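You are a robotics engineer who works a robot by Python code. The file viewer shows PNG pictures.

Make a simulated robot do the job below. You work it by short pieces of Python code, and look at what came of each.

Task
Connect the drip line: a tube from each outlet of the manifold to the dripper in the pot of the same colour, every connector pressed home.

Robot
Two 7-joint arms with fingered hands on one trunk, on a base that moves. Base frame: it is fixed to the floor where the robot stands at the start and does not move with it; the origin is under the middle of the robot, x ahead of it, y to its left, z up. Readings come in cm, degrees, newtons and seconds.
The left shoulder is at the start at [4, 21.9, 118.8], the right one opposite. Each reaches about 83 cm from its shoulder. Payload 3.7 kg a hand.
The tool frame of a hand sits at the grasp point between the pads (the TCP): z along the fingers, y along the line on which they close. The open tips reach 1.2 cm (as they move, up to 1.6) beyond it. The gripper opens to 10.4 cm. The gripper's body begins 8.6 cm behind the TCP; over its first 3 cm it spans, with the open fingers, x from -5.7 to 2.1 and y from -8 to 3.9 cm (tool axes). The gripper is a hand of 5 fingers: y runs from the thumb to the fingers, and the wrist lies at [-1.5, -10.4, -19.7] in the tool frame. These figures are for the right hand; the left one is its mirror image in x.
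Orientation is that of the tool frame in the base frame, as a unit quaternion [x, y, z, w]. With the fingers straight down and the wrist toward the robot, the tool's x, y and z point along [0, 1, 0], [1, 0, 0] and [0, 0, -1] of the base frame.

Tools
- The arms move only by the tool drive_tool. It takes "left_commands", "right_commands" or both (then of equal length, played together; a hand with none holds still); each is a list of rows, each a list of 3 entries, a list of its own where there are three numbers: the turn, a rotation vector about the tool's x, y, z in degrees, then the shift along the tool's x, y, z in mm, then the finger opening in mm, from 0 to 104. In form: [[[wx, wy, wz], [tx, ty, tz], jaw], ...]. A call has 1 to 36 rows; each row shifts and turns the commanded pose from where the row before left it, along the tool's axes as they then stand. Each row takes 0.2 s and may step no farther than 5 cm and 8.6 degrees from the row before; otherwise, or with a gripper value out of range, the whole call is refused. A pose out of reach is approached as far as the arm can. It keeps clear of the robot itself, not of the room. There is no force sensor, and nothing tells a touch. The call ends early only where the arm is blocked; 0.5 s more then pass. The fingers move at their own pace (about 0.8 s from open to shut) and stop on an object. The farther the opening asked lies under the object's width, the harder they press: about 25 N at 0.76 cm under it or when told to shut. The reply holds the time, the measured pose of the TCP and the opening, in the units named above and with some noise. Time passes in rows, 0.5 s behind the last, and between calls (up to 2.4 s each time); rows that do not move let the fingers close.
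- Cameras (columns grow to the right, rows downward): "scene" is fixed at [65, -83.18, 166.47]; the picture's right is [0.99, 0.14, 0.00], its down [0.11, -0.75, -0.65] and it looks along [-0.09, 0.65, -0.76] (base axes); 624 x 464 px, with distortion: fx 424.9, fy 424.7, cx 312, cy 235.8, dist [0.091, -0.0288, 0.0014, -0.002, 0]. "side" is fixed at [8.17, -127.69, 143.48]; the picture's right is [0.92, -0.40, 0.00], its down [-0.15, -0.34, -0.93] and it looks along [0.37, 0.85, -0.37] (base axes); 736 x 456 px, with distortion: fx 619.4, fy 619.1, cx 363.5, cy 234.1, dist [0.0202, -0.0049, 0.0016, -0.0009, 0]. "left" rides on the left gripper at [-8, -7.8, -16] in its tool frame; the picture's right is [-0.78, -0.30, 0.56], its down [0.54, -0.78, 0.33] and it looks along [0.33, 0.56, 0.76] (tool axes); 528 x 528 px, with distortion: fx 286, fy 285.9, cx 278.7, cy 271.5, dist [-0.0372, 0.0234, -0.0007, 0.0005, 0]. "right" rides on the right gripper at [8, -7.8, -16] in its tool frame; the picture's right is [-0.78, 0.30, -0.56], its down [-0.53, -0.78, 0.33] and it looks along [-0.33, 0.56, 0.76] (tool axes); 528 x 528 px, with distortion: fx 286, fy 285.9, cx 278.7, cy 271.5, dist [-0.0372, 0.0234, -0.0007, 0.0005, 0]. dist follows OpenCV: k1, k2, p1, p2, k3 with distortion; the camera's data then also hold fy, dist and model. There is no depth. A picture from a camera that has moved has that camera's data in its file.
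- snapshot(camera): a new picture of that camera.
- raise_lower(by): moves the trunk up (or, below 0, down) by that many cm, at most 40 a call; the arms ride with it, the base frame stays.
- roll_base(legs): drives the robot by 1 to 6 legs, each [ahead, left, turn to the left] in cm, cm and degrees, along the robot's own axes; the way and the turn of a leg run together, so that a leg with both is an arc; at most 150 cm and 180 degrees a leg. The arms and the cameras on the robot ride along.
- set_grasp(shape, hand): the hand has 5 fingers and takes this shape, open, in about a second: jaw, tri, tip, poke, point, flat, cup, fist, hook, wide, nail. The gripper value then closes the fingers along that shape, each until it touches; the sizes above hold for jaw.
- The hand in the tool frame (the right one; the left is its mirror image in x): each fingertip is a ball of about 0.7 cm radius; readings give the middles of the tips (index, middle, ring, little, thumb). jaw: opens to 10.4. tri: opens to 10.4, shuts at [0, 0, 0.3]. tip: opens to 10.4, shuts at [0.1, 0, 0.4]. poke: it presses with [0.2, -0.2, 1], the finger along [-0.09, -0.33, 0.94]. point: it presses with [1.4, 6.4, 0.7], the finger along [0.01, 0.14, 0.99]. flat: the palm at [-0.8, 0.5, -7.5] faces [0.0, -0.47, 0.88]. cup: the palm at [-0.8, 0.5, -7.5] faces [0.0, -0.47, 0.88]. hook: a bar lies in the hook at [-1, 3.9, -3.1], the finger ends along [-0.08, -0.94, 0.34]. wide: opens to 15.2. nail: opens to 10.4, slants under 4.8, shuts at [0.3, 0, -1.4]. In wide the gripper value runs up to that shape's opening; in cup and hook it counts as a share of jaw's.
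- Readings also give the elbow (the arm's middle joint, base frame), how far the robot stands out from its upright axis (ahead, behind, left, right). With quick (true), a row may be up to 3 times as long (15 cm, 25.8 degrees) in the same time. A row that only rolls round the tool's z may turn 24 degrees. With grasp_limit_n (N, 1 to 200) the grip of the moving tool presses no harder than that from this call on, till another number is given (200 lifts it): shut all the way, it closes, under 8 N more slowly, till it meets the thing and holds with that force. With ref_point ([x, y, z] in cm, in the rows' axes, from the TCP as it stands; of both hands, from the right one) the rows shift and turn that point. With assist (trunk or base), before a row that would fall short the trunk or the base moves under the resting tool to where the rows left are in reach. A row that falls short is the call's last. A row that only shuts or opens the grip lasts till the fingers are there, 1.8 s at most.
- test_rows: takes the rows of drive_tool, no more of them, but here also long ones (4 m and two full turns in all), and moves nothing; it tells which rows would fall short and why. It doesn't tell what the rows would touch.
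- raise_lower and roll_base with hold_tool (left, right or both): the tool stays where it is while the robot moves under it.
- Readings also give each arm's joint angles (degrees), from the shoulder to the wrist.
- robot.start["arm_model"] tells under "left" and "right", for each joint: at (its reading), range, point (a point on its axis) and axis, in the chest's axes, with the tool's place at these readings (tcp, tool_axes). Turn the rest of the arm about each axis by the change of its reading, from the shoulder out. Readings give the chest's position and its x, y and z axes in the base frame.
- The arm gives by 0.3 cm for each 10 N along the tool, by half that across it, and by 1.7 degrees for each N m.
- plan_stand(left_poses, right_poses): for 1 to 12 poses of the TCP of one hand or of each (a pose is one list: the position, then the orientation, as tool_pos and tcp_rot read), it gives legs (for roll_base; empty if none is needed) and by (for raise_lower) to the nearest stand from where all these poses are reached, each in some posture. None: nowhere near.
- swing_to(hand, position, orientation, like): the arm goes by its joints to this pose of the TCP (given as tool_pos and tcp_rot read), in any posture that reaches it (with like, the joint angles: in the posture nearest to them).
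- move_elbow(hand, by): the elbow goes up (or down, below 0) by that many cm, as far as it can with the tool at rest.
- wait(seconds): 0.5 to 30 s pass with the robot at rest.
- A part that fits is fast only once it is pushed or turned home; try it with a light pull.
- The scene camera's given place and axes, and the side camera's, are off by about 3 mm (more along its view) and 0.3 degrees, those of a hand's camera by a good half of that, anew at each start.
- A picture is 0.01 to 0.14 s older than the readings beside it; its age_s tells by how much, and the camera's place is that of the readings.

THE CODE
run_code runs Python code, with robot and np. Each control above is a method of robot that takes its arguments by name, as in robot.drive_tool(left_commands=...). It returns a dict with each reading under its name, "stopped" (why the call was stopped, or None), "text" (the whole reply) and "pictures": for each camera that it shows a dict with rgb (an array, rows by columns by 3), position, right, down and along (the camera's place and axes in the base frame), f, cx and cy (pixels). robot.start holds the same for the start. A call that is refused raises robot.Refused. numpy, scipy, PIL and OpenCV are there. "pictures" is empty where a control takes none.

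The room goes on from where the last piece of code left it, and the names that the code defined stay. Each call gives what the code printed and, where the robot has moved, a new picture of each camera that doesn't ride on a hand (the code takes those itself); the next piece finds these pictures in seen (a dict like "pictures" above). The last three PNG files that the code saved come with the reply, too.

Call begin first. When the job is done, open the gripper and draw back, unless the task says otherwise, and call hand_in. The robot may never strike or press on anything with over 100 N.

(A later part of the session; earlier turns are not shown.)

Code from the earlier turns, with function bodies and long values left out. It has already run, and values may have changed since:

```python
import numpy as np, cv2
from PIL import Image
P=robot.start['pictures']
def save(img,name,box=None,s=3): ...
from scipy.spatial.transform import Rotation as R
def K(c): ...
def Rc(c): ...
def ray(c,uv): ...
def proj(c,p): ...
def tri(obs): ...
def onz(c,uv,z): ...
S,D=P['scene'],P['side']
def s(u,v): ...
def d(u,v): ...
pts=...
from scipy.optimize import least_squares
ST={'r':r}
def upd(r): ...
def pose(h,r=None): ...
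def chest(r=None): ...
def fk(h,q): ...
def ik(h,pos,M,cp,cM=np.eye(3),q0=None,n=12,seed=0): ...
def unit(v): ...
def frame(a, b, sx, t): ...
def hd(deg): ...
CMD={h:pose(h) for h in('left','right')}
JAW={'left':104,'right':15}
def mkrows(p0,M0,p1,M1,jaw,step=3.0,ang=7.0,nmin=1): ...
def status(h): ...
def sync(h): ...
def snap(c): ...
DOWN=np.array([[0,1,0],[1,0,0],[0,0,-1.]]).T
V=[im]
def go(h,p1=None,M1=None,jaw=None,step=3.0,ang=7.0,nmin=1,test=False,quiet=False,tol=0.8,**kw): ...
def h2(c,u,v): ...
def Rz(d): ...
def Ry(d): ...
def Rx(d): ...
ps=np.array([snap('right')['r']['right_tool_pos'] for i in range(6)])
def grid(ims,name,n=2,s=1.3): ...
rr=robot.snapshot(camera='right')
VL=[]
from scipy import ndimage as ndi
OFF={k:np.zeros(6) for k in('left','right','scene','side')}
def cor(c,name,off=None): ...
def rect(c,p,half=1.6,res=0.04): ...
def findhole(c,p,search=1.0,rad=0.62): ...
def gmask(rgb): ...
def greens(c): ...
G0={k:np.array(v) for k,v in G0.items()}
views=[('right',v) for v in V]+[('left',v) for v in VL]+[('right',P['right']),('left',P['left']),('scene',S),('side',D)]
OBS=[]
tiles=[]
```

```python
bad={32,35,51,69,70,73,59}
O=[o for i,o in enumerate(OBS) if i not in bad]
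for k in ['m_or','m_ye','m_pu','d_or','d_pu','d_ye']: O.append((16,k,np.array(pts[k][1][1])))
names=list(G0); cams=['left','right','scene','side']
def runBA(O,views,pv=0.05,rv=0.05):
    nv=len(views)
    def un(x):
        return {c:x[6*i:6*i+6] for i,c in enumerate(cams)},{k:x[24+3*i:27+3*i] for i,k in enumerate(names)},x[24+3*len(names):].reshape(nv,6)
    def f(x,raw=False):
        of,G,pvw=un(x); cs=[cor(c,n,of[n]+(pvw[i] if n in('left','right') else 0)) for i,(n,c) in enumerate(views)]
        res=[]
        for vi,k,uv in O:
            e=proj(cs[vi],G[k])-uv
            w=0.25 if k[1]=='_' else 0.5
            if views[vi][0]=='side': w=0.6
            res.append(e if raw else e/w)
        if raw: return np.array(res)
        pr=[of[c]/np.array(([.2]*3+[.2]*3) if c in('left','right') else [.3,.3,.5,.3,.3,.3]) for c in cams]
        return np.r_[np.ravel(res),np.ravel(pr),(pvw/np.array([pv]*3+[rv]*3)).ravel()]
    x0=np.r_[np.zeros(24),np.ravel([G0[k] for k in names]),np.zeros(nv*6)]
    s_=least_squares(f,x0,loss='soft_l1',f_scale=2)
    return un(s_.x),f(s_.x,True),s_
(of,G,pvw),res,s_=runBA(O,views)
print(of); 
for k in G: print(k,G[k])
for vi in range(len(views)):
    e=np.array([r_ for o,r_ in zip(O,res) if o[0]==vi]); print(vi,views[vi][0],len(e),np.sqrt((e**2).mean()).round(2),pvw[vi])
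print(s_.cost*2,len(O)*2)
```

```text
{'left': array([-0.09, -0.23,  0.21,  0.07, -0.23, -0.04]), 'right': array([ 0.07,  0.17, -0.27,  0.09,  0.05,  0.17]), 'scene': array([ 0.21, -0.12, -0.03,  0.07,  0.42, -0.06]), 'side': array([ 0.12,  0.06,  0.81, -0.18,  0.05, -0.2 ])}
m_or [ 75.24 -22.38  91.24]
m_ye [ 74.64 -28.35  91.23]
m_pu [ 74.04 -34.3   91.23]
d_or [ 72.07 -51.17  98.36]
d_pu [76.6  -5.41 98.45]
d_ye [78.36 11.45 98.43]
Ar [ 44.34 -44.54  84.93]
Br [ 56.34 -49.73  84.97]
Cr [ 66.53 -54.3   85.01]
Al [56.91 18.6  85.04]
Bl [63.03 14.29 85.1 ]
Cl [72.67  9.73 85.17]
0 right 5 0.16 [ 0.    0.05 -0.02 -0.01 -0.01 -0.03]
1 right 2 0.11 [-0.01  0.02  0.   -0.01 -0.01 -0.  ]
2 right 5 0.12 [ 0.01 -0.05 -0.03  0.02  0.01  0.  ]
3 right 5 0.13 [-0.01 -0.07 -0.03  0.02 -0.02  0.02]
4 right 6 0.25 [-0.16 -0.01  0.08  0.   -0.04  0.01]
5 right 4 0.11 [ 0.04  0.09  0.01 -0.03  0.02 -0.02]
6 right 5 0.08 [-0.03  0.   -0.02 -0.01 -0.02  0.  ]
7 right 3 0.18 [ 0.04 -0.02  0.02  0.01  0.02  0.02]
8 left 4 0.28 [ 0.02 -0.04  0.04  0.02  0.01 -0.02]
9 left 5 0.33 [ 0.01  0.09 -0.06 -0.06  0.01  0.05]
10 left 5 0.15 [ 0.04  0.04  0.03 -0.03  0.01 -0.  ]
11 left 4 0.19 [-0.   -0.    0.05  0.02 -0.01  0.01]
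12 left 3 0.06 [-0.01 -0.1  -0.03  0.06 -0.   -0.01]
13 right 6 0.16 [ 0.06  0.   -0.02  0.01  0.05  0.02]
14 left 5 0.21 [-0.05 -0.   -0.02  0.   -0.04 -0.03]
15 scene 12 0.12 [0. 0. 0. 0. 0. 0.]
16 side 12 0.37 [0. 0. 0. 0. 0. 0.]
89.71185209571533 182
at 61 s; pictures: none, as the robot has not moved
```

```python
OFF.update(of)
def C(c,name): return cor(c,name)
def perp(a):
    a=unit(a); u=unit(np.cross(a,[0,0,1.] if abs(a[2])<.9 else [1.,0,0])); return u,np.cross(a,u)
TH=np.linspace(0,2*np.pi,48,endpoint=False)
def ring(p,a,r):
    u,v=perp(a); return p+r*(np.outer(np.cos(TH),u)+np.outer(np.sin(TH),v))
def hull(c,p0,p1,r):
    a=p1-p0; uv=proj(c,np.vstack([ring(p0,a,r),ring(p1,a,r)])).astype(np.float32)
    return cv2.convexHull(uv)[:,0].astype(float)
def sdist(H,q):
    e=np.roll(H,-1,0)-H; L=np.linalg.norm(e,axis=1); k=L>1e-6; H=H[k]; e=e[k]/L[k,None]; n=np.c_[e[:,1],-e[:,0]]
    n*=np.sign(((H-H.mean(0))*n).sum(1))[:,None]
    return ((q[:,None]-H[None])*n[None]).sum(2).max(1)
def gcont(c,uv,rad=30,fr=0.5):
    x0,y0=int(uv[0]-rad),int(uv[1]-rad)
    a=cv2.warpAffine(c['rgb'],np.array([[5.,0,-5*x0],[0,5,-5*y0]]),(10*rad,10*rad),flags=cv2.INTER_CUBIC).astype(float)
    g=(a[...,1]-a[...,0])/(a[...,1]+25); g=cv2.GaussianBlur(g,(0,0),2); g0=g.copy()
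    core=(g>0.22)&(a[...,2]>0.9*a[...,0])&(a[...,1]>1.12*a[...,2]); lab,n=ndi.label(core)
    if n==0: return np.zeros((0,2))
    dd=[np.min(np.hypot(*(np.array(np.nonzero(lab==i)).T-5*rad).T))+(1e3 if (lab==i).sum()<120 else 0) for i in range(1,n+1)]
    core=lab==1+int(np.argmin(dd)); hi=np.median(g[core]); rg=ndi.binary_dilation(core,iterations=18)&~ndi.binary_dilation(core,iterations=12); lo=np.median(g[rg])
    m=(g>lo+fr*(hi-lo))&ndi.binary_dilation(core,iterations=8); m=ndi.binary_fill_holes(ndi.binary_closing(m,iterations=3))
    cs,_=cv2.findContours(m.astype(np.uint8),cv2.RETR_EXTERNAL,cv2.CHAIN_APPROX_NONE); q=max(cs,key=len)[::3,0]
    return q/5+[x0,y0]
def overlay(c,items,uv=None,rad=30,s=8,dots=None):
    if uv is None: uv=proj(c,items[0][0])
    x0,y0=uv[0]-rad,uv[1]-rad
    a=cv2.warpAffine(c['rgb'],np.array([[s,0,-s*x0],[0,s,-s*y0]],float),(2*s*rad,2*s*rad),flags=cv2.INTER_CUBIC)
    for p0,p1,r_,col in items:
        H=(hull(c,np.array(p0),np.array(p1),r_)-[x0,y0])*s; cv2.polylines(a,[np.round(H*8).astype(np.int32)],True,col,1,cv2.LINE_AA,3)
    if dots is not None:
        for q in dots: cv2.circle(a,tuple(np.round((q-[x0,y0])*s).astype(int)),1,(255,255,0),-1)
    return a
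def sph(az,el): return np.array([np.cos(el)*np.cos(az),np.cos(el)*np.sin(az),np.sin(el)])
vs=[cor(views[i][1],views[i][0],OFF[views[i][0]]+pvw[i]) for i in (0,1,2,3,4)]
qs=[gcont(c,proj(c,G['Br'])) for c in vs]
def f(x):
    a=sph(x[3],x[4]); return np.concatenate([sdist(hull(c,x[:3]-a*x[5]/2,x[:3]+a*x[5]/2,x[6]),q) for c,q in zip(vs,qs)])
s_=least_squares(f,np.r_[G['Br'],-1.67,0,2.5,.65],loss='soft_l1',f_scale=.4,diff_step=None,x_scale=1); x=s_.x; print(x,np.degrees(x[3:5]),np.std(s_.fun))
a=sph(x[3],x[4])
grid([overlay(c,[(x[:3]-a*x[5]/2,x[:3]+a*x[5]/2,x[6],(255,0,0)),(x[:3]+a*x[5]/2,x[:3]+a*(x[5]/2+1.0),.28,(0,0,255))],proj(c,x[:3])) for c in vs],'a.png',3,1)
```

```text
[ 56.36 -49.73  85.02  -1.68   0.     2.52   0.65] [-96.26   0.12] 0.5344632429082187
at 61 s; pictures: a.png
```

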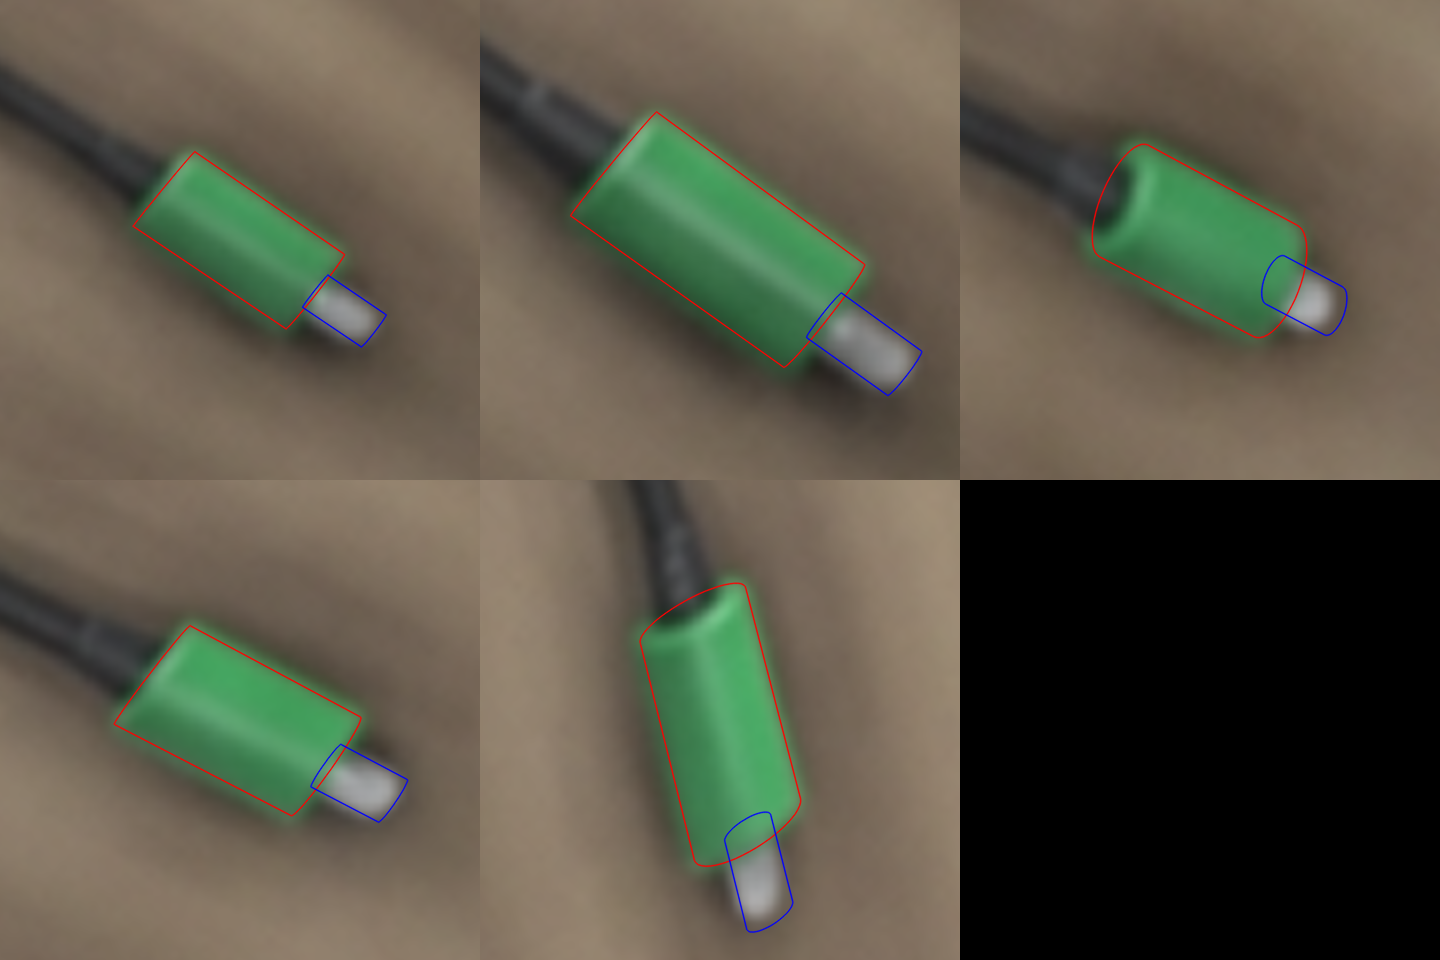

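```python
CV=[cor(c,n,OFF[n]+(pvw[i] if n in('left','right') else 0)) for i,(n,c) in enumerate(views)]
def fitconn(cs,p,az,el=0,fixel=False):
    qs=[gcont(c,proj(c,p)) for c in cs]
    def f(x):
        a=sph(x[3],x[4]); return np.r_[np.concatenate([sdist(hull(c,x[:3]-a*1.26,x[:3]+a*1.26,.65),q) for c,q in zip(cs,qs)]),(x[4]-np.radians(el))*(300 if fixel else 0)]
    s_=least_squares(f,np.r_[p,np.radians(az),np.radians(el)],loss='cauchy',f_scale=.4); return s_.x[:3],np.degrees(s_.x[3:5])
CN={}
for k,ids,az in [('Ar',(13,15,6),-96),('Br',(0,1,2,3,4),-96),('Cr',(0,1,2,3,4),-96),('Al',(8,9,14),84),('Bl',(8,9,10),84),('Cl',(8,9,11),84)]:
    CN[k]=fitconn([CV[i] for i in ids],G[k],az,0,True); print(k,CN[k])
def draw(c,curves,s=2):
    a=cv2.resize(c['rgb'],None,fx=s,fy=s,interpolation=cv2.INTER_CUBIC)
    for pts_,col in curves:
        uv=(proj(c,pts_)+.5)*s-.5; cv2.polylines(a,[np.round(uv*8).astype(np.int32)],True,col,1,cv2.LINE_AA,3)
    return a
def pot(cx,cy):
    return [(ring(np.array([cx,cy,94.6]),[0,0,1],7.9),(0,255,255)),(ring(np.array([cx,cy,89.6]),[0,0,1],7.1),(255,255,255)),(ring(np.array([cx,cy,84.35]),[0,0,1],5.3),(0,0,255))]
cur=pot(76.2,-51.6)+pot(80.7,-5.8)+pot(82.4,11.0)
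grid([draw(CV[i],cur,1.4) for i in (1,3,8,9)],'a.png',2,1)
```

```text
Ar (array([ 44.35, -44.54,  84.94]), array([-96.14,   0.  ]))
Br (array([ 56.34, -49.73,  84.97]), array([-96.,   0.]))
Cr (array([ 66.53, -54.3 ,  85.01]), array([-96.,  -0.]))
Al (array([56.92, 18.61, 85.05]), array([78.35,  0.  ]))
Bl (array([63.03, 14.29, 85.1 ]), array([84.,  0.]))
Cl (array([72.66,  9.73, 85.17]), array([82.57,  0.  ]))
at 61 s; pictures: a.png
```

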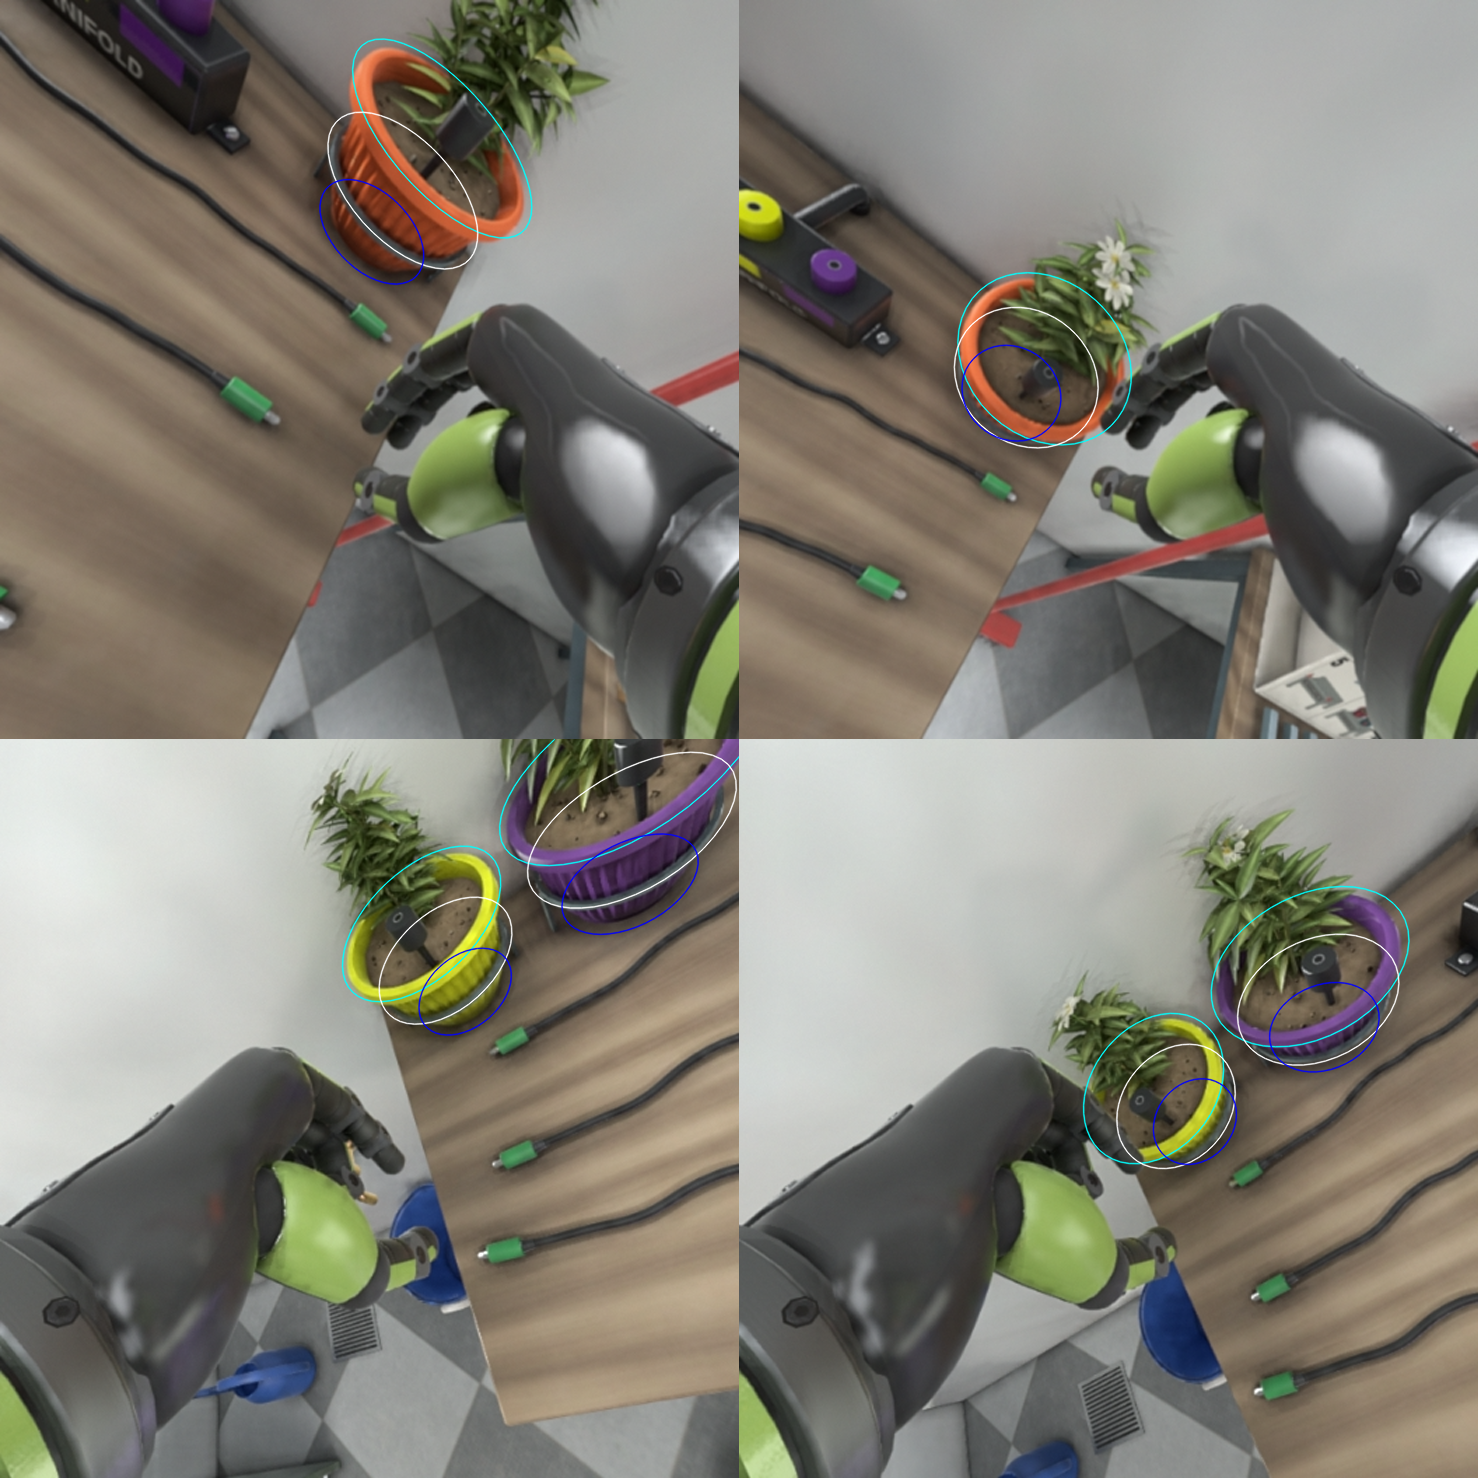

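```python
go('left',[45,15,112],DOWN)
r=upd(robot.set_grasp(shape='poke',hand='right')); print(r['right_fingertips'],r['right_width'])
sync('right'); JAW['right']=0
Mk=Ry(-40)@DOWN
print(Mk)
go('right',[58,-54.5,98],Mk,test=True)
r=go('right',[58,-54.5,98],Mk)
def tips(h,r=None):
    r=r or ST['r']; p,M=pose(h,r); return p+np.array(r[h+'_fingertips'])@M.T
print(r['right_fingertips']); print(tips('right'))
im=snap('side'); save(im['rgb'],'a.png',(330,180,640,400),4)
save(snap('right')['rgb'],'b.png',None,2)
```

```text
left t 64.6 pos [ 44.78  15.06 112.22] err [-0.22  0.06  0.22] rot err [-0.08  0.08 -0.65] w 2.79 q [ 99.  47. -73. 122.  71. -96.  71.] elb [ 27.  44. 124.] stopped None
[[0.22, 0.59, 0.46], [-0.89, -0.31, -4.61], [-2.51, -0.69, -4.98], [-3.8, -0.76, -5.59], [0.96, 0.05, -3.92]] 0.02
[[ 0.    0.77  0.64]
 [ 1.    0.    0.  ]
 [ 0.    0.64 -0.77]]
every row is in reach
right fingertips at the last pose, as now bent (base frame): [[58.8, -54.4, 98.1], [54.9, -55.5, 101.4], [54.2, -57.1, 101.4], [53.8, -58.4, 101.9], [55.6, -53.6, 101.2]]
right t 68.9 pos [ 57.98 -54.67  98.2 ] err [-0.02 -0.17  0.2 ] rot err [0.   0.31 0.  ] w 0.02 q [ 13.  48.  16.  81.  73. -36. -30.] elb [ 11. -46.  99.] stopped None
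[[0.21, 0.09, 0.24], [-0.94, -0.41, -4.75], [-2.46, -0.68, -5.51], [-3.89, -0.84, -6.07], [0.64, -0.31, -4.16]]
[[ 58.2  -54.46  98.07]
 [ 54.63 -55.61 101.59]
 [ 53.94 -57.13 102.01]
 [ 53.46 -58.56 102.33]
 [ 55.08 -54.03 101.2 ]]
at 69 s; pictures: scene, side, a.png, b.png
```

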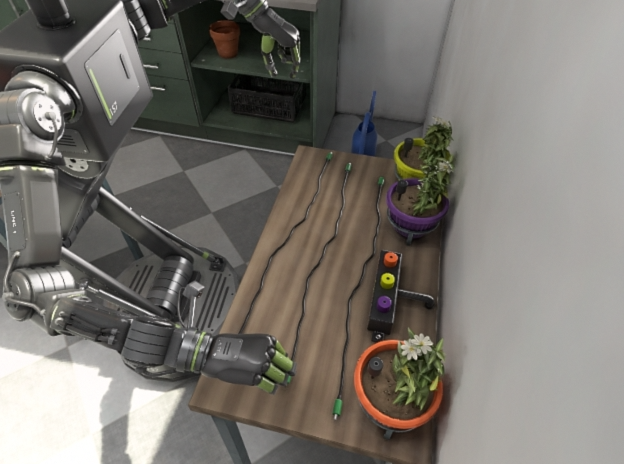

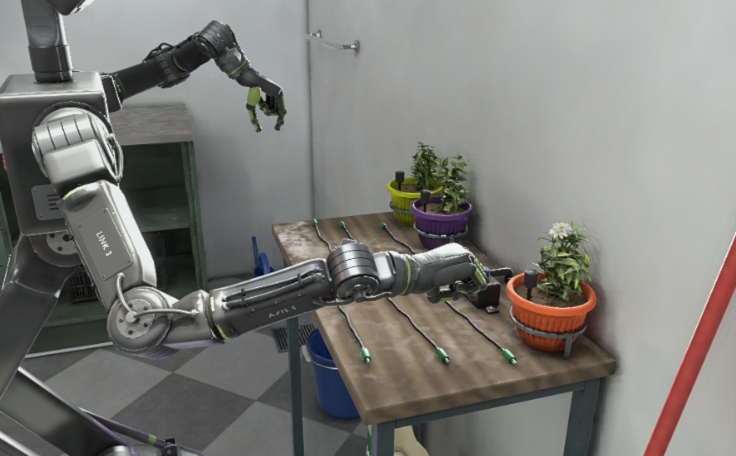

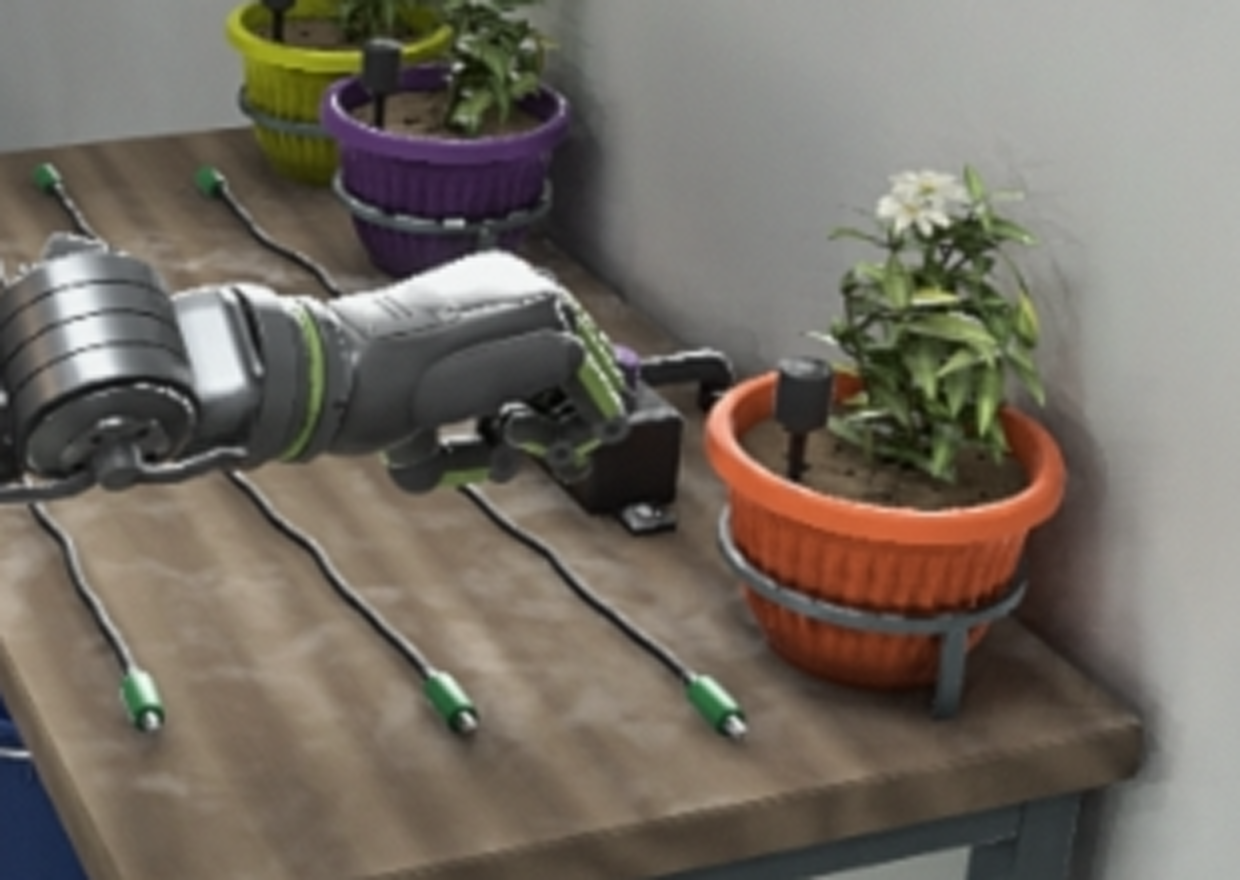

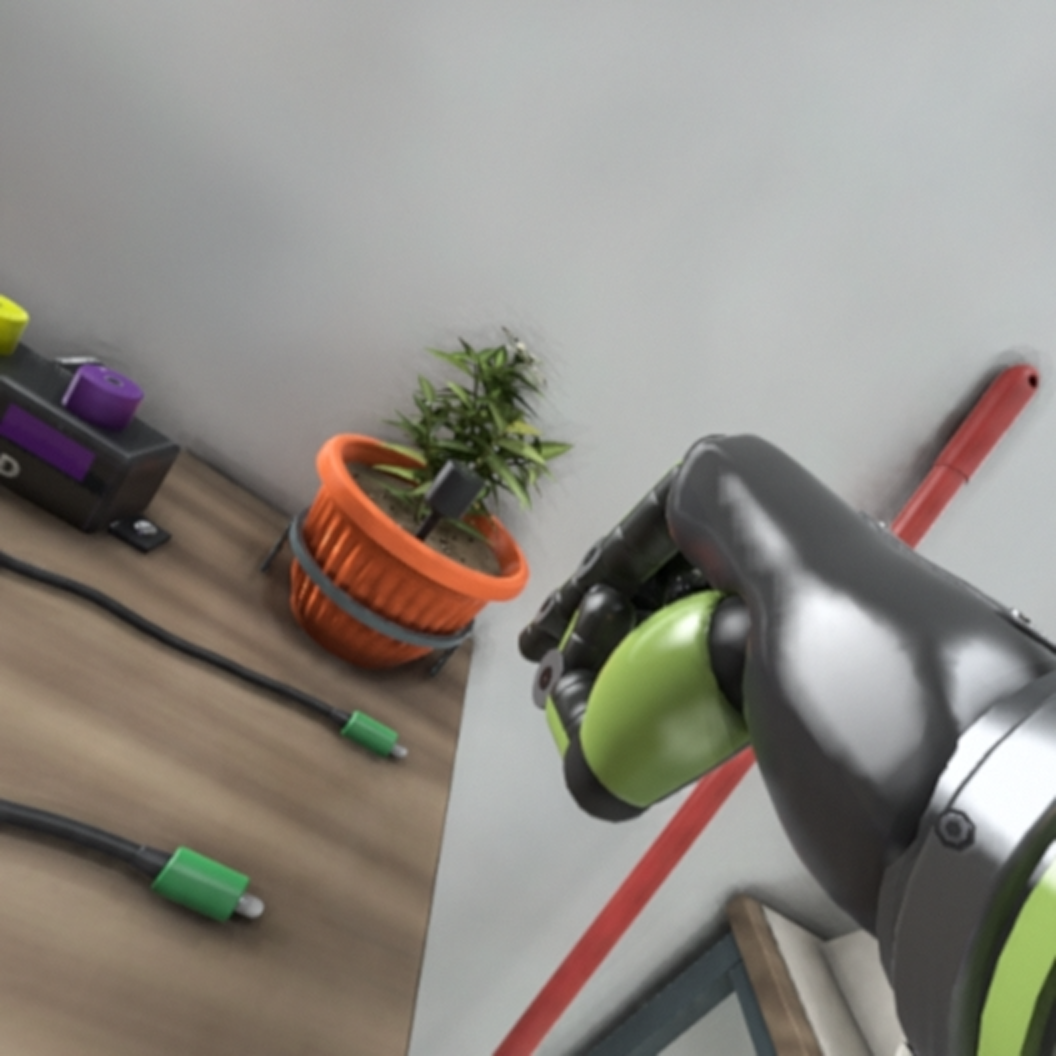

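```python
def gofix(h,p,M=None,n=1,**kw):
    go(h,p,M,quiet=True,**kw)
    for i in range(n):
        tp,tM=CMD[h]; sync(h); go(h,tp,tM,quiet=True)
    status(h)
Mk=Rz(-18)@Ry(-30)@DOWN
def tcp_for(M,ptool,pw): return np.array(pw)-M@np.array(ptool)
ft=[0.2,0.05,0.27]
gofix('right',tcp_for(Mk,ft,[64.5,-54.5,88]),Mk)
print(tips('right')[0])
gofix('right',tcp_for(Mk,ft,[68.2,-54.6,87.0]),Mk,step=1)
print(tips('right')[0])
save(snap('side')['rgb'],'a.png',(380,230,620,400),5)
save(snap('right')['rgb'],'b.png',(130,180,400,440),4)
```

```text
right t 71.0 pos [ 64.23 -54.6   88.15] err [-0.04  0.04 -0.06] rot err [-0.43  0.03  0.11] w 0.02 q [ 29.  32.   9.  65.  28. -33.  -5.] elb [ 18. -39.  97.] stopped None
[ 64.48 -54.46  87.99]
right t 73.1 pos [ 67.85 -54.74  87.01] err [-0.12 -0.   -0.2 ] rot err [ 0.16  0.17 -0.42] w 0.02 q [ 38.  31.   5.  50.  29. -27.  -9.] elb [ 22. -38.  99.] stopped None
[ 68.1  -54.6   86.85]
at 73 s; pictures: scene, side, a.png, b.png
```

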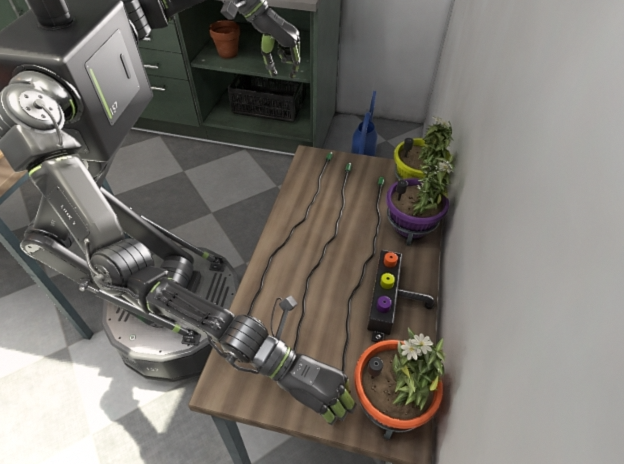

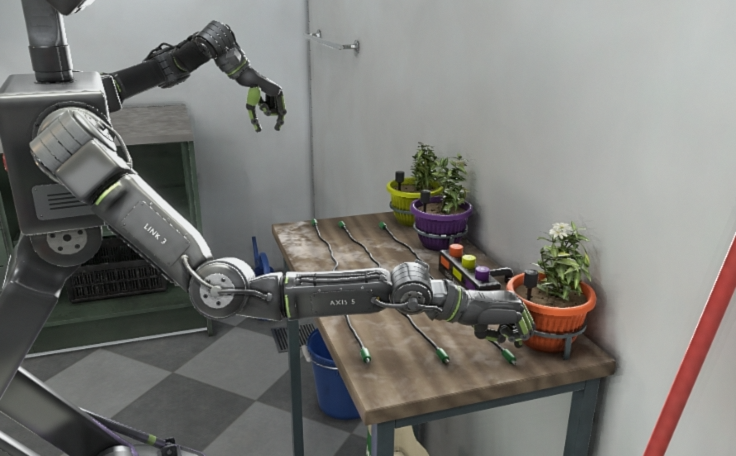

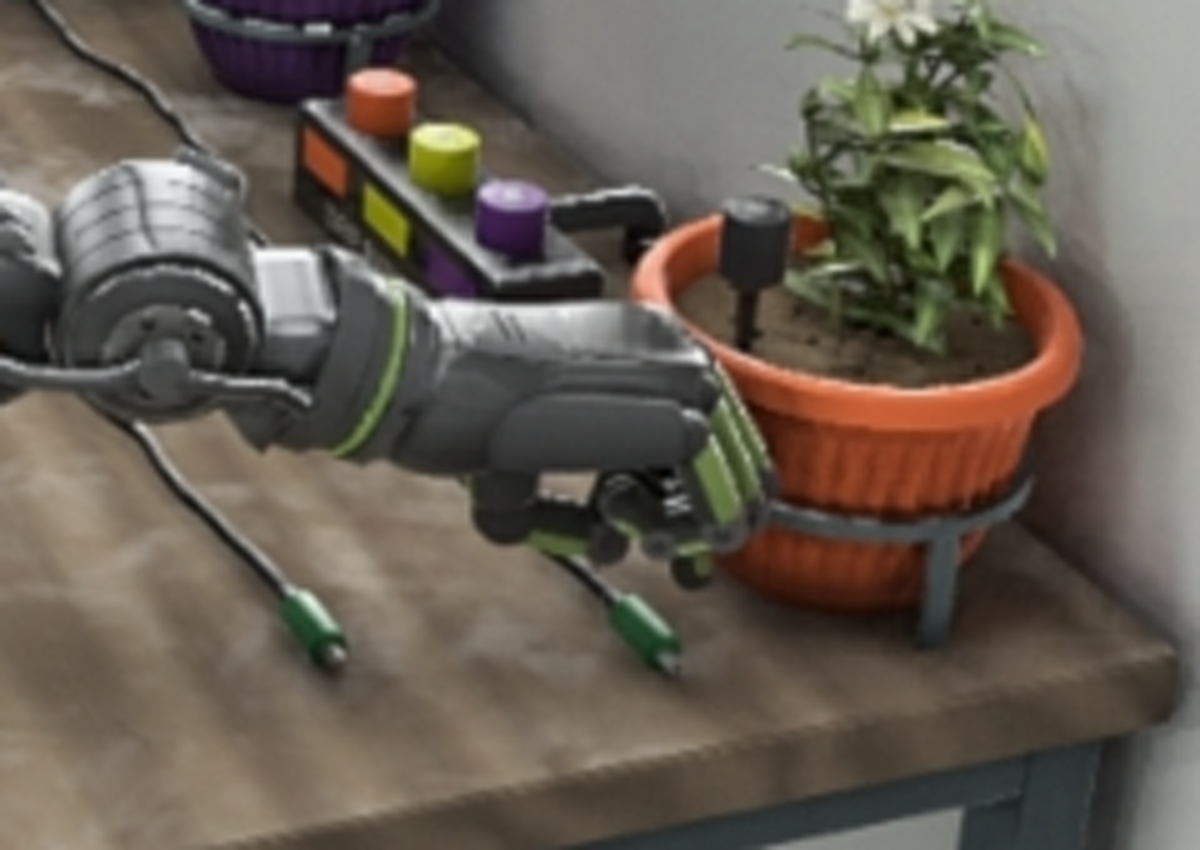

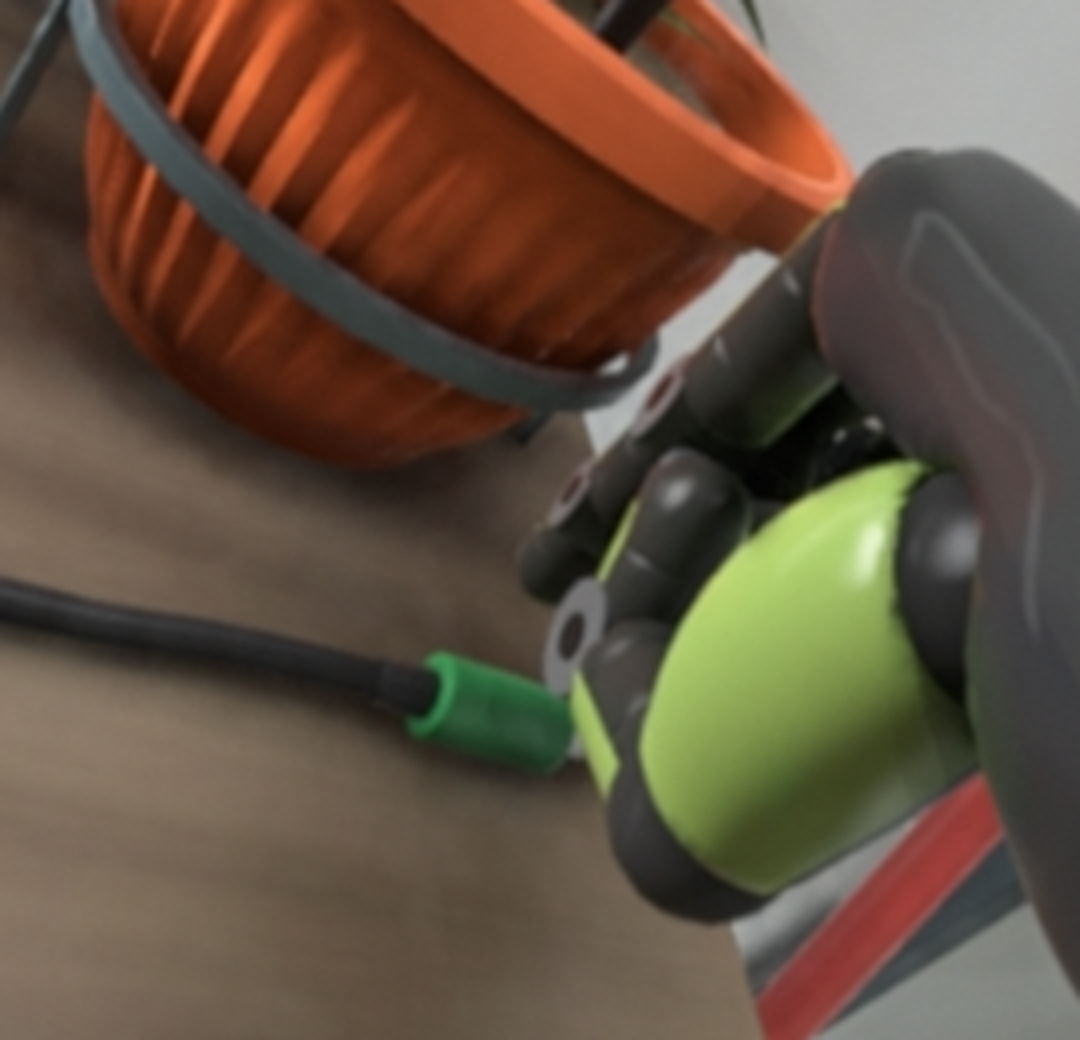

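```python
go('right',tcp_for(Mk,ft,[68.1,-54.2,85.35]),step=0.6); print(tips('right')[0])
go('right',tcp_for(Mk,ft,[63.0,-53.2,85.35]),step=0.6); print(tips('right')[0])
save(snap('right')['rgb'],'b.png',(130,180,400,440),4)
go('right',tcp_for(Mk,ft,[63.5,-53.2,89]),step=1.5)
go('right',tcp_for(Mk,ft,[58,-58,96]))
save(snap('right')['rgb'],'a.png',None,2)
```

```text
right t 74.2 pos [ 67.6  -54.34  85.35] err [-0.27 -0.   -0.21] rot err [ 0.16  0.17 -0.42] w 0.02 q [ 37.  30.   4.  49.  29. -25.  -9.] elb [ 22. -38.  99.] stopped None
[ 67.85 -54.2   85.19]
right t 76.4 pos [ 62.58 -53.26  85.47] err [-0.19  0.08 -0.09] rot err [ 0.16  0.17 -0.42] w 0.02 q [ 24.  30.  11.  68.  25. -32.  -2.] elb [ 17. -38.  95.] stopped None
[ 62.83 -53.12  85.31]
right t 77.5 pos [ 63.07 -53.37  89.08] err [-0.2  -0.03 -0.13] rot err [ 0.16  0.17 -0.42] w 0.02 q [ 26.  31.  11.  72.  24. -38.  -1.] elb [ 17. -39.  96.] stopped None
right t 78.9 pos [ 57.6  -57.97  96.14] err [-0.17  0.17 -0.07] rot err [ 0.16  0.17 -0.42] w 0.02 q [ 20.  40.  18.  83.  34. -48.  -2.] elb [ 14. -43.  98.] stopped None
at 79 s; pictures: scene, side, b.png, a.png
```

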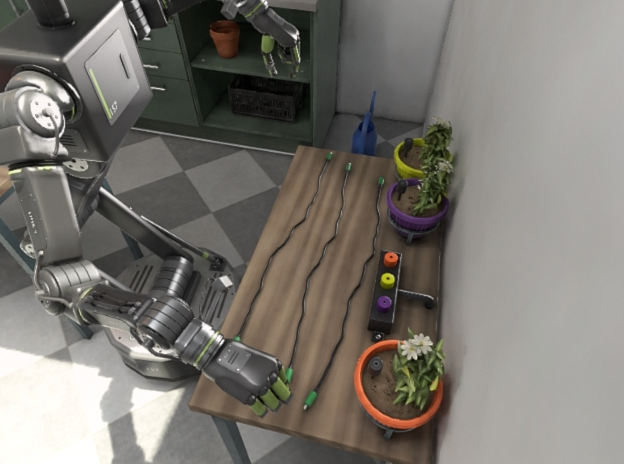

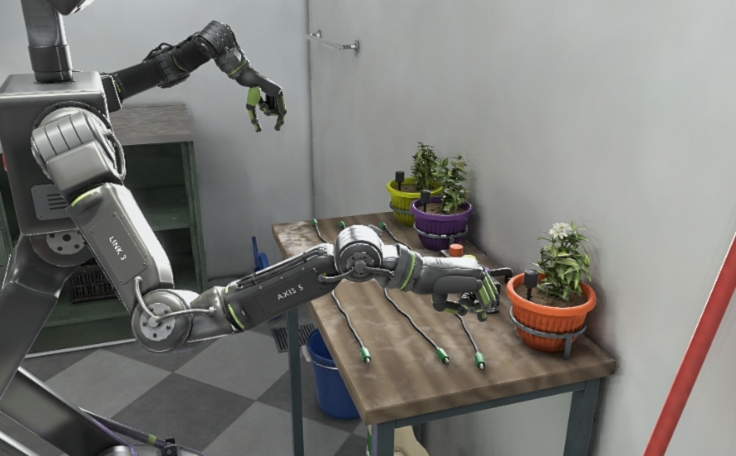

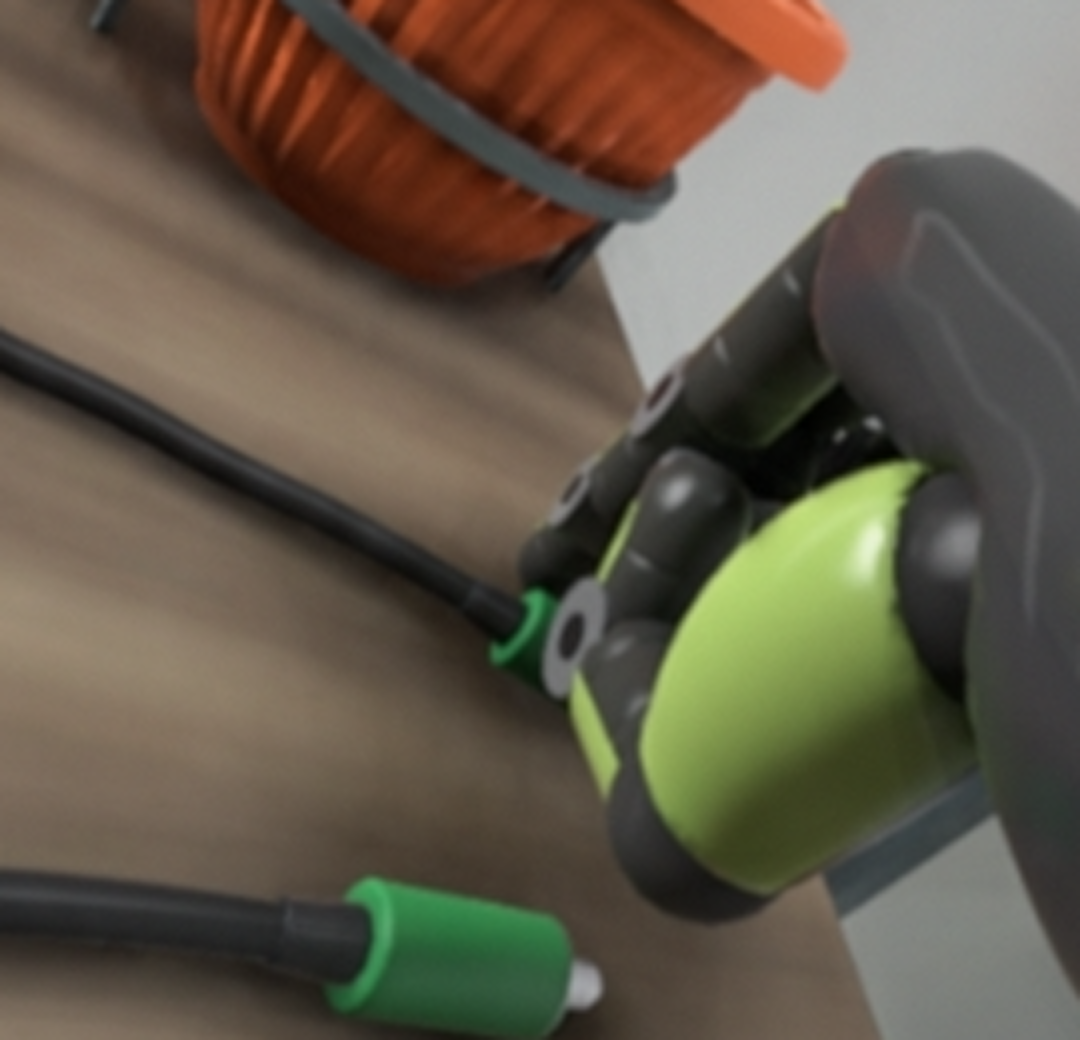

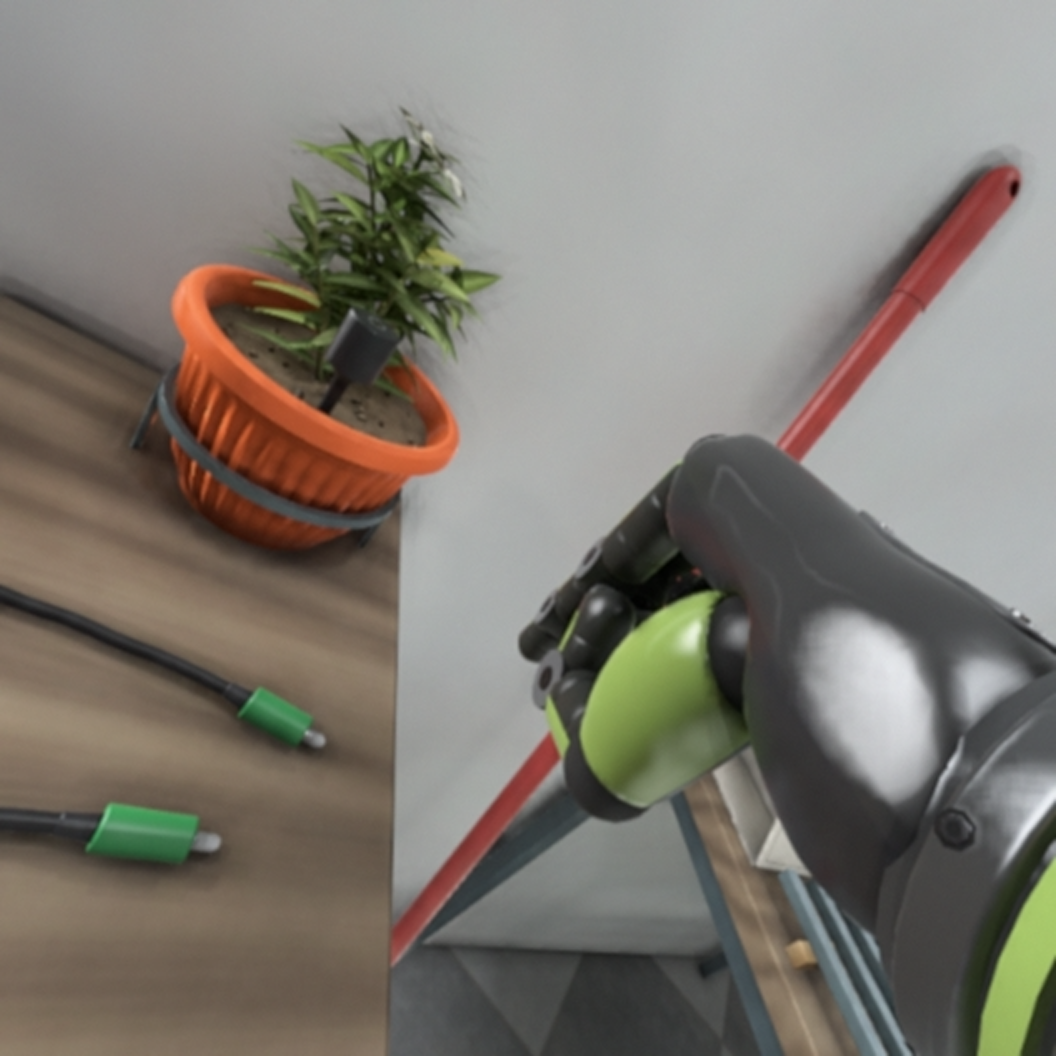

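```python
def cs(n): return cor(snap(n),n)
c1=cs('right'); c2=cs('scene'); c3=cs('side')
CN['Cr']=fitconn([c1,c2],np.array([61.6,-53.2,85.0]),-116,0,True); print(CN['Cr'])
def con_items(p,a,col=(255,0,0)): 
    a=unit(a); return [(p-a*1.27,p+a*1.27,.67,col),(p+a*1.27,p+a*2.27,.28,(0,0,255))]
p,an=CN['Cr']; grid([overlay(c,con_items(p,sph(*np.radians(an))),proj(c,p)) for c in (c1,c2,c3)],'a.png',3,1)
go('right',[45,-45,110],Ry(-25)@DOWN)
r=upd(robot.roll_base(legs=[[1,-44,0]])); print(r['text'])
```

```text
(array([ 61.62, -53.27,  84.74]), array([-112.,   -0.]))
right t 81.0 pos [ 44.8  -44.74 109.73] err [-0.2   0.26 -0.27] rot err [ 0.25  0.17 -0.36] w 0.02 q [  8.  52.  34. 121.  58. -81.   6.] elb [  8. -48. 101.] stopped None
clock: 84.4
left_tool_pos: [45.8, -28.75, 112.19]
left_tcp_rot: [0.712, 0.703, -0.001, 0.0]
left_width: 2.79
left_shape: tip
left_fingertips: [[-0.03, 2.17, 0.4], [1.0, -0.47, -4.72], [2.5, -0.56, -5.51], [3.63, -0.81, -6.24], [-0.05, -2.27, 0.29]]
left_joint angles: [98.7, 46.8, -73.3, 121.8, 71.6, -95.6, 70.8]
left_elbow: [27.72, -0.11, 123.37]
right_tool_pos: [45.8, -88.63, 109.76]
right_tcp_rot: [0.694, 0.688, 0.153, 0.15]
right_width: 0.02
right_shape: poke
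right_fingertips: [[0.21, 0.09, 0.24], [-0.94, -0.41, -4.75], [-2.46, -0.68, -5.51], [-3.89, -0.84, -6.07], [0.64, -0.31, -4.16]]
right_joint angles: [8.1, 51.7, 34.0, 120.8, 57.6, -80.7, 6.4]
right_elbow: [9.06, -90.95, 100.58]
trunk travel left (down, up): [-42.9, 4.2]
robot x, y, heading: [0.74, -43.71, -0.5]
stands out: [49.5, 32.3, 50.5, 54.7]
chest position: [1.13, -43.8, 119.13]
chest axes: [[1.0, -0.0023, -0.0015], [0.0023, 1.0, 0.0016], [0.0015, -0.0016, 1.0]]
at 84 s; pictures: scene, side, a.png
```

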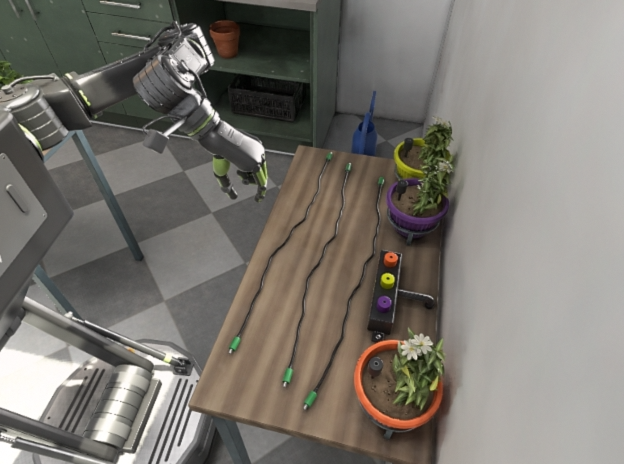

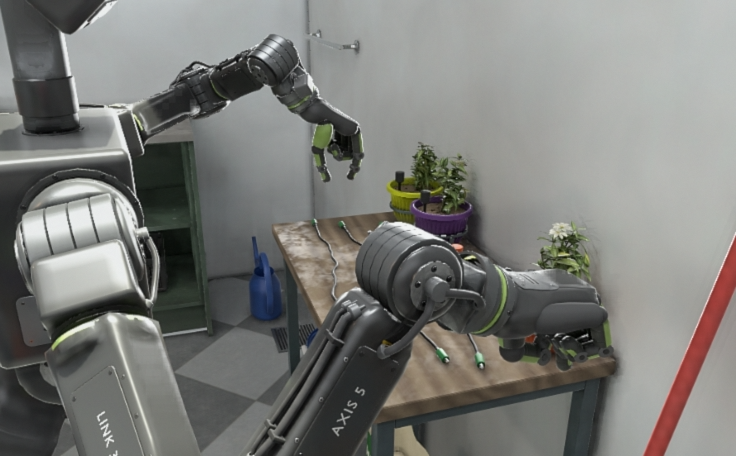

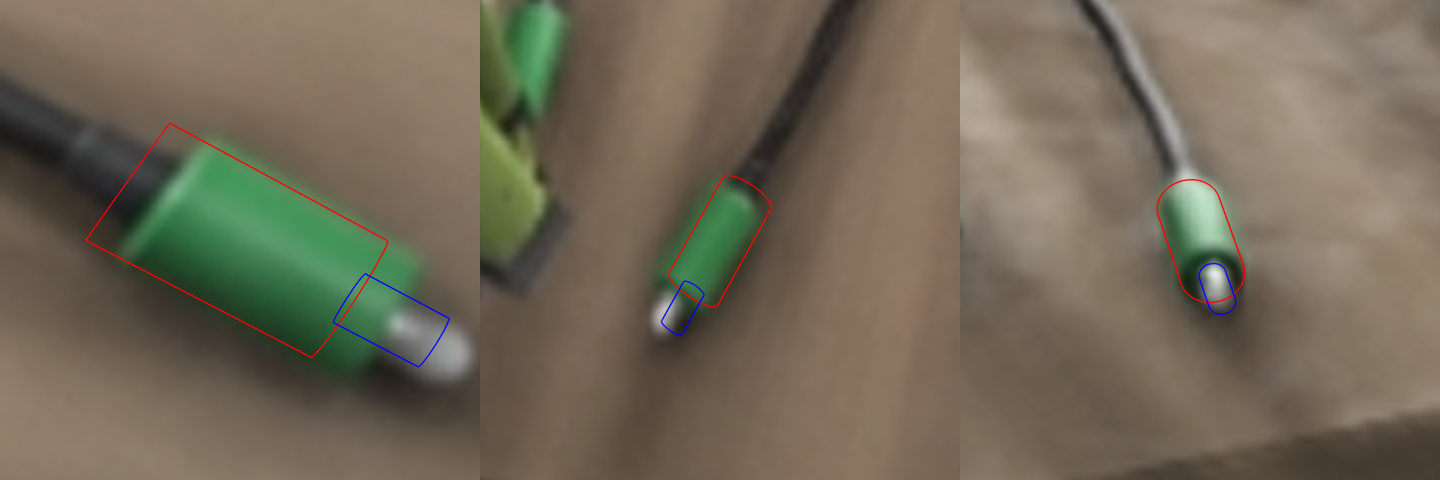

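```python
def fitconn(cs_,p,az,el=0,fixel=False,z=None,rad=34):
    qs=[gcont(c,proj(c,p),rad) for c in cs_]
    def f(x):
        a=sph(x[3],x[4]); return np.r_[np.concatenate([sdist(hull(c,x[:3]-a*1.27,x[:3]+a*1.27,.66),q) for c,q in zip(cs_,qs) if len(q)])]
    def g(x,sc,kind):
        e=f(x); e=np.sign(e)*np.sqrt(2*(np.sqrt(1+(e/sc)**2)-1) if kind==0 else np.log1p((e/sc)**2))*sc
        return np.r_[e,(x[4]-np.radians(el))*(300 if fixel else 0),(x[2]-z)*30 if z else 0]
    x=np.r_[p,np.radians(az),np.radians(el)]
    for sc,kind in [(3,0),(1,0),(.6,1)]: x=least_squares(g,x,args=(sc,kind)).x
    return x[:3],np.degrees(x[3:5])
CN['Cr']=fitconn([c1,c2],np.array([61.6,-53.2,85.0]),-116,0,True,85.0); print(CN['Cr'])
sync('left');sync('right')
T=25
SX={'left':-1,'right':1}
PIN=np.array([0,0,0.32])
def pickM(h,az,t=T): return frame(hd(az),[0,0,-1],SX[h],t)
def insM(h,head,t=T): return frame([0,0,-1],hd(head),SX[h],t)
p,an=CN['Cr']; Mp=pickM('left',an[0])
print(Mp)
cp,cM=chest()
for nm,pp,MM in [('pick',p,Mp),('ins',G['m_ye']+[0,0,2],insM('left',30))]:
    for o in ik('left',pp,MM,cp,cM,q0=ST['r']['left_joint angles'],n=4): print(nm,o[0],o[1].round(0),'elbow',o[2][3].round(0),'wr',o[2][5].round(0))
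if go('left',p+[-1.5,0,9],Mp,test=True): gofix('left',p+[-1.5,0,9],Mp)
cl=cs('left'); save(cl['rgb'],'a.png',None,2)
```

```text
(array([ 61.3 , -53.54,  84.99]), array([-113.12,    0.  ]))
[[ 0.36  0.92 -0.17]
 [ 0.83 -0.39 -0.39]
 [-0.42 -0.   -0.91]]
pick 27.8 [ 64.   5. -74.  52.  69. -42.  27.] elbow [ 34. -21. 106.] wr [ 56. -41. 102.]
pick 22.9 [  72.    6.  -92.   52.  -97.   33. -149.] elbow [ 35. -21. 110.] wr [ 56. -41. 102.]
pick 0.0 [  94.   -6. -147.   52.    3.   12.  162.] elbow [ 36. -26. 120.] wr [ 56. -41. 102.]
ins 47.8 [ 61.  25. -70.  69.   4. -35.  -9.] elbow [ 31. -10. 105.] wr [ 54. -28. 103.]
every row is in reach
left fingertips at the last pose, as now bent (base frame): [[61.8, -54.6, 93.6], [60.6, -50.8, 97.8], [61.0, -49.1, 97.9], [61.4, -47.8, 98.0], [57.7, -52.8, 93.7]]
left t 87.6 pos [ 59.78 -53.55  94.11] err [-0.02 -0.01  0.12] rot err [-0.11 -0.14  0.18] w 2.79 q [ 73.  11. -77.  68.  69. -49.  41.] elb [ 35. -17. 111.] stopped None
at 88 s; pictures: scene, side, a.png
```

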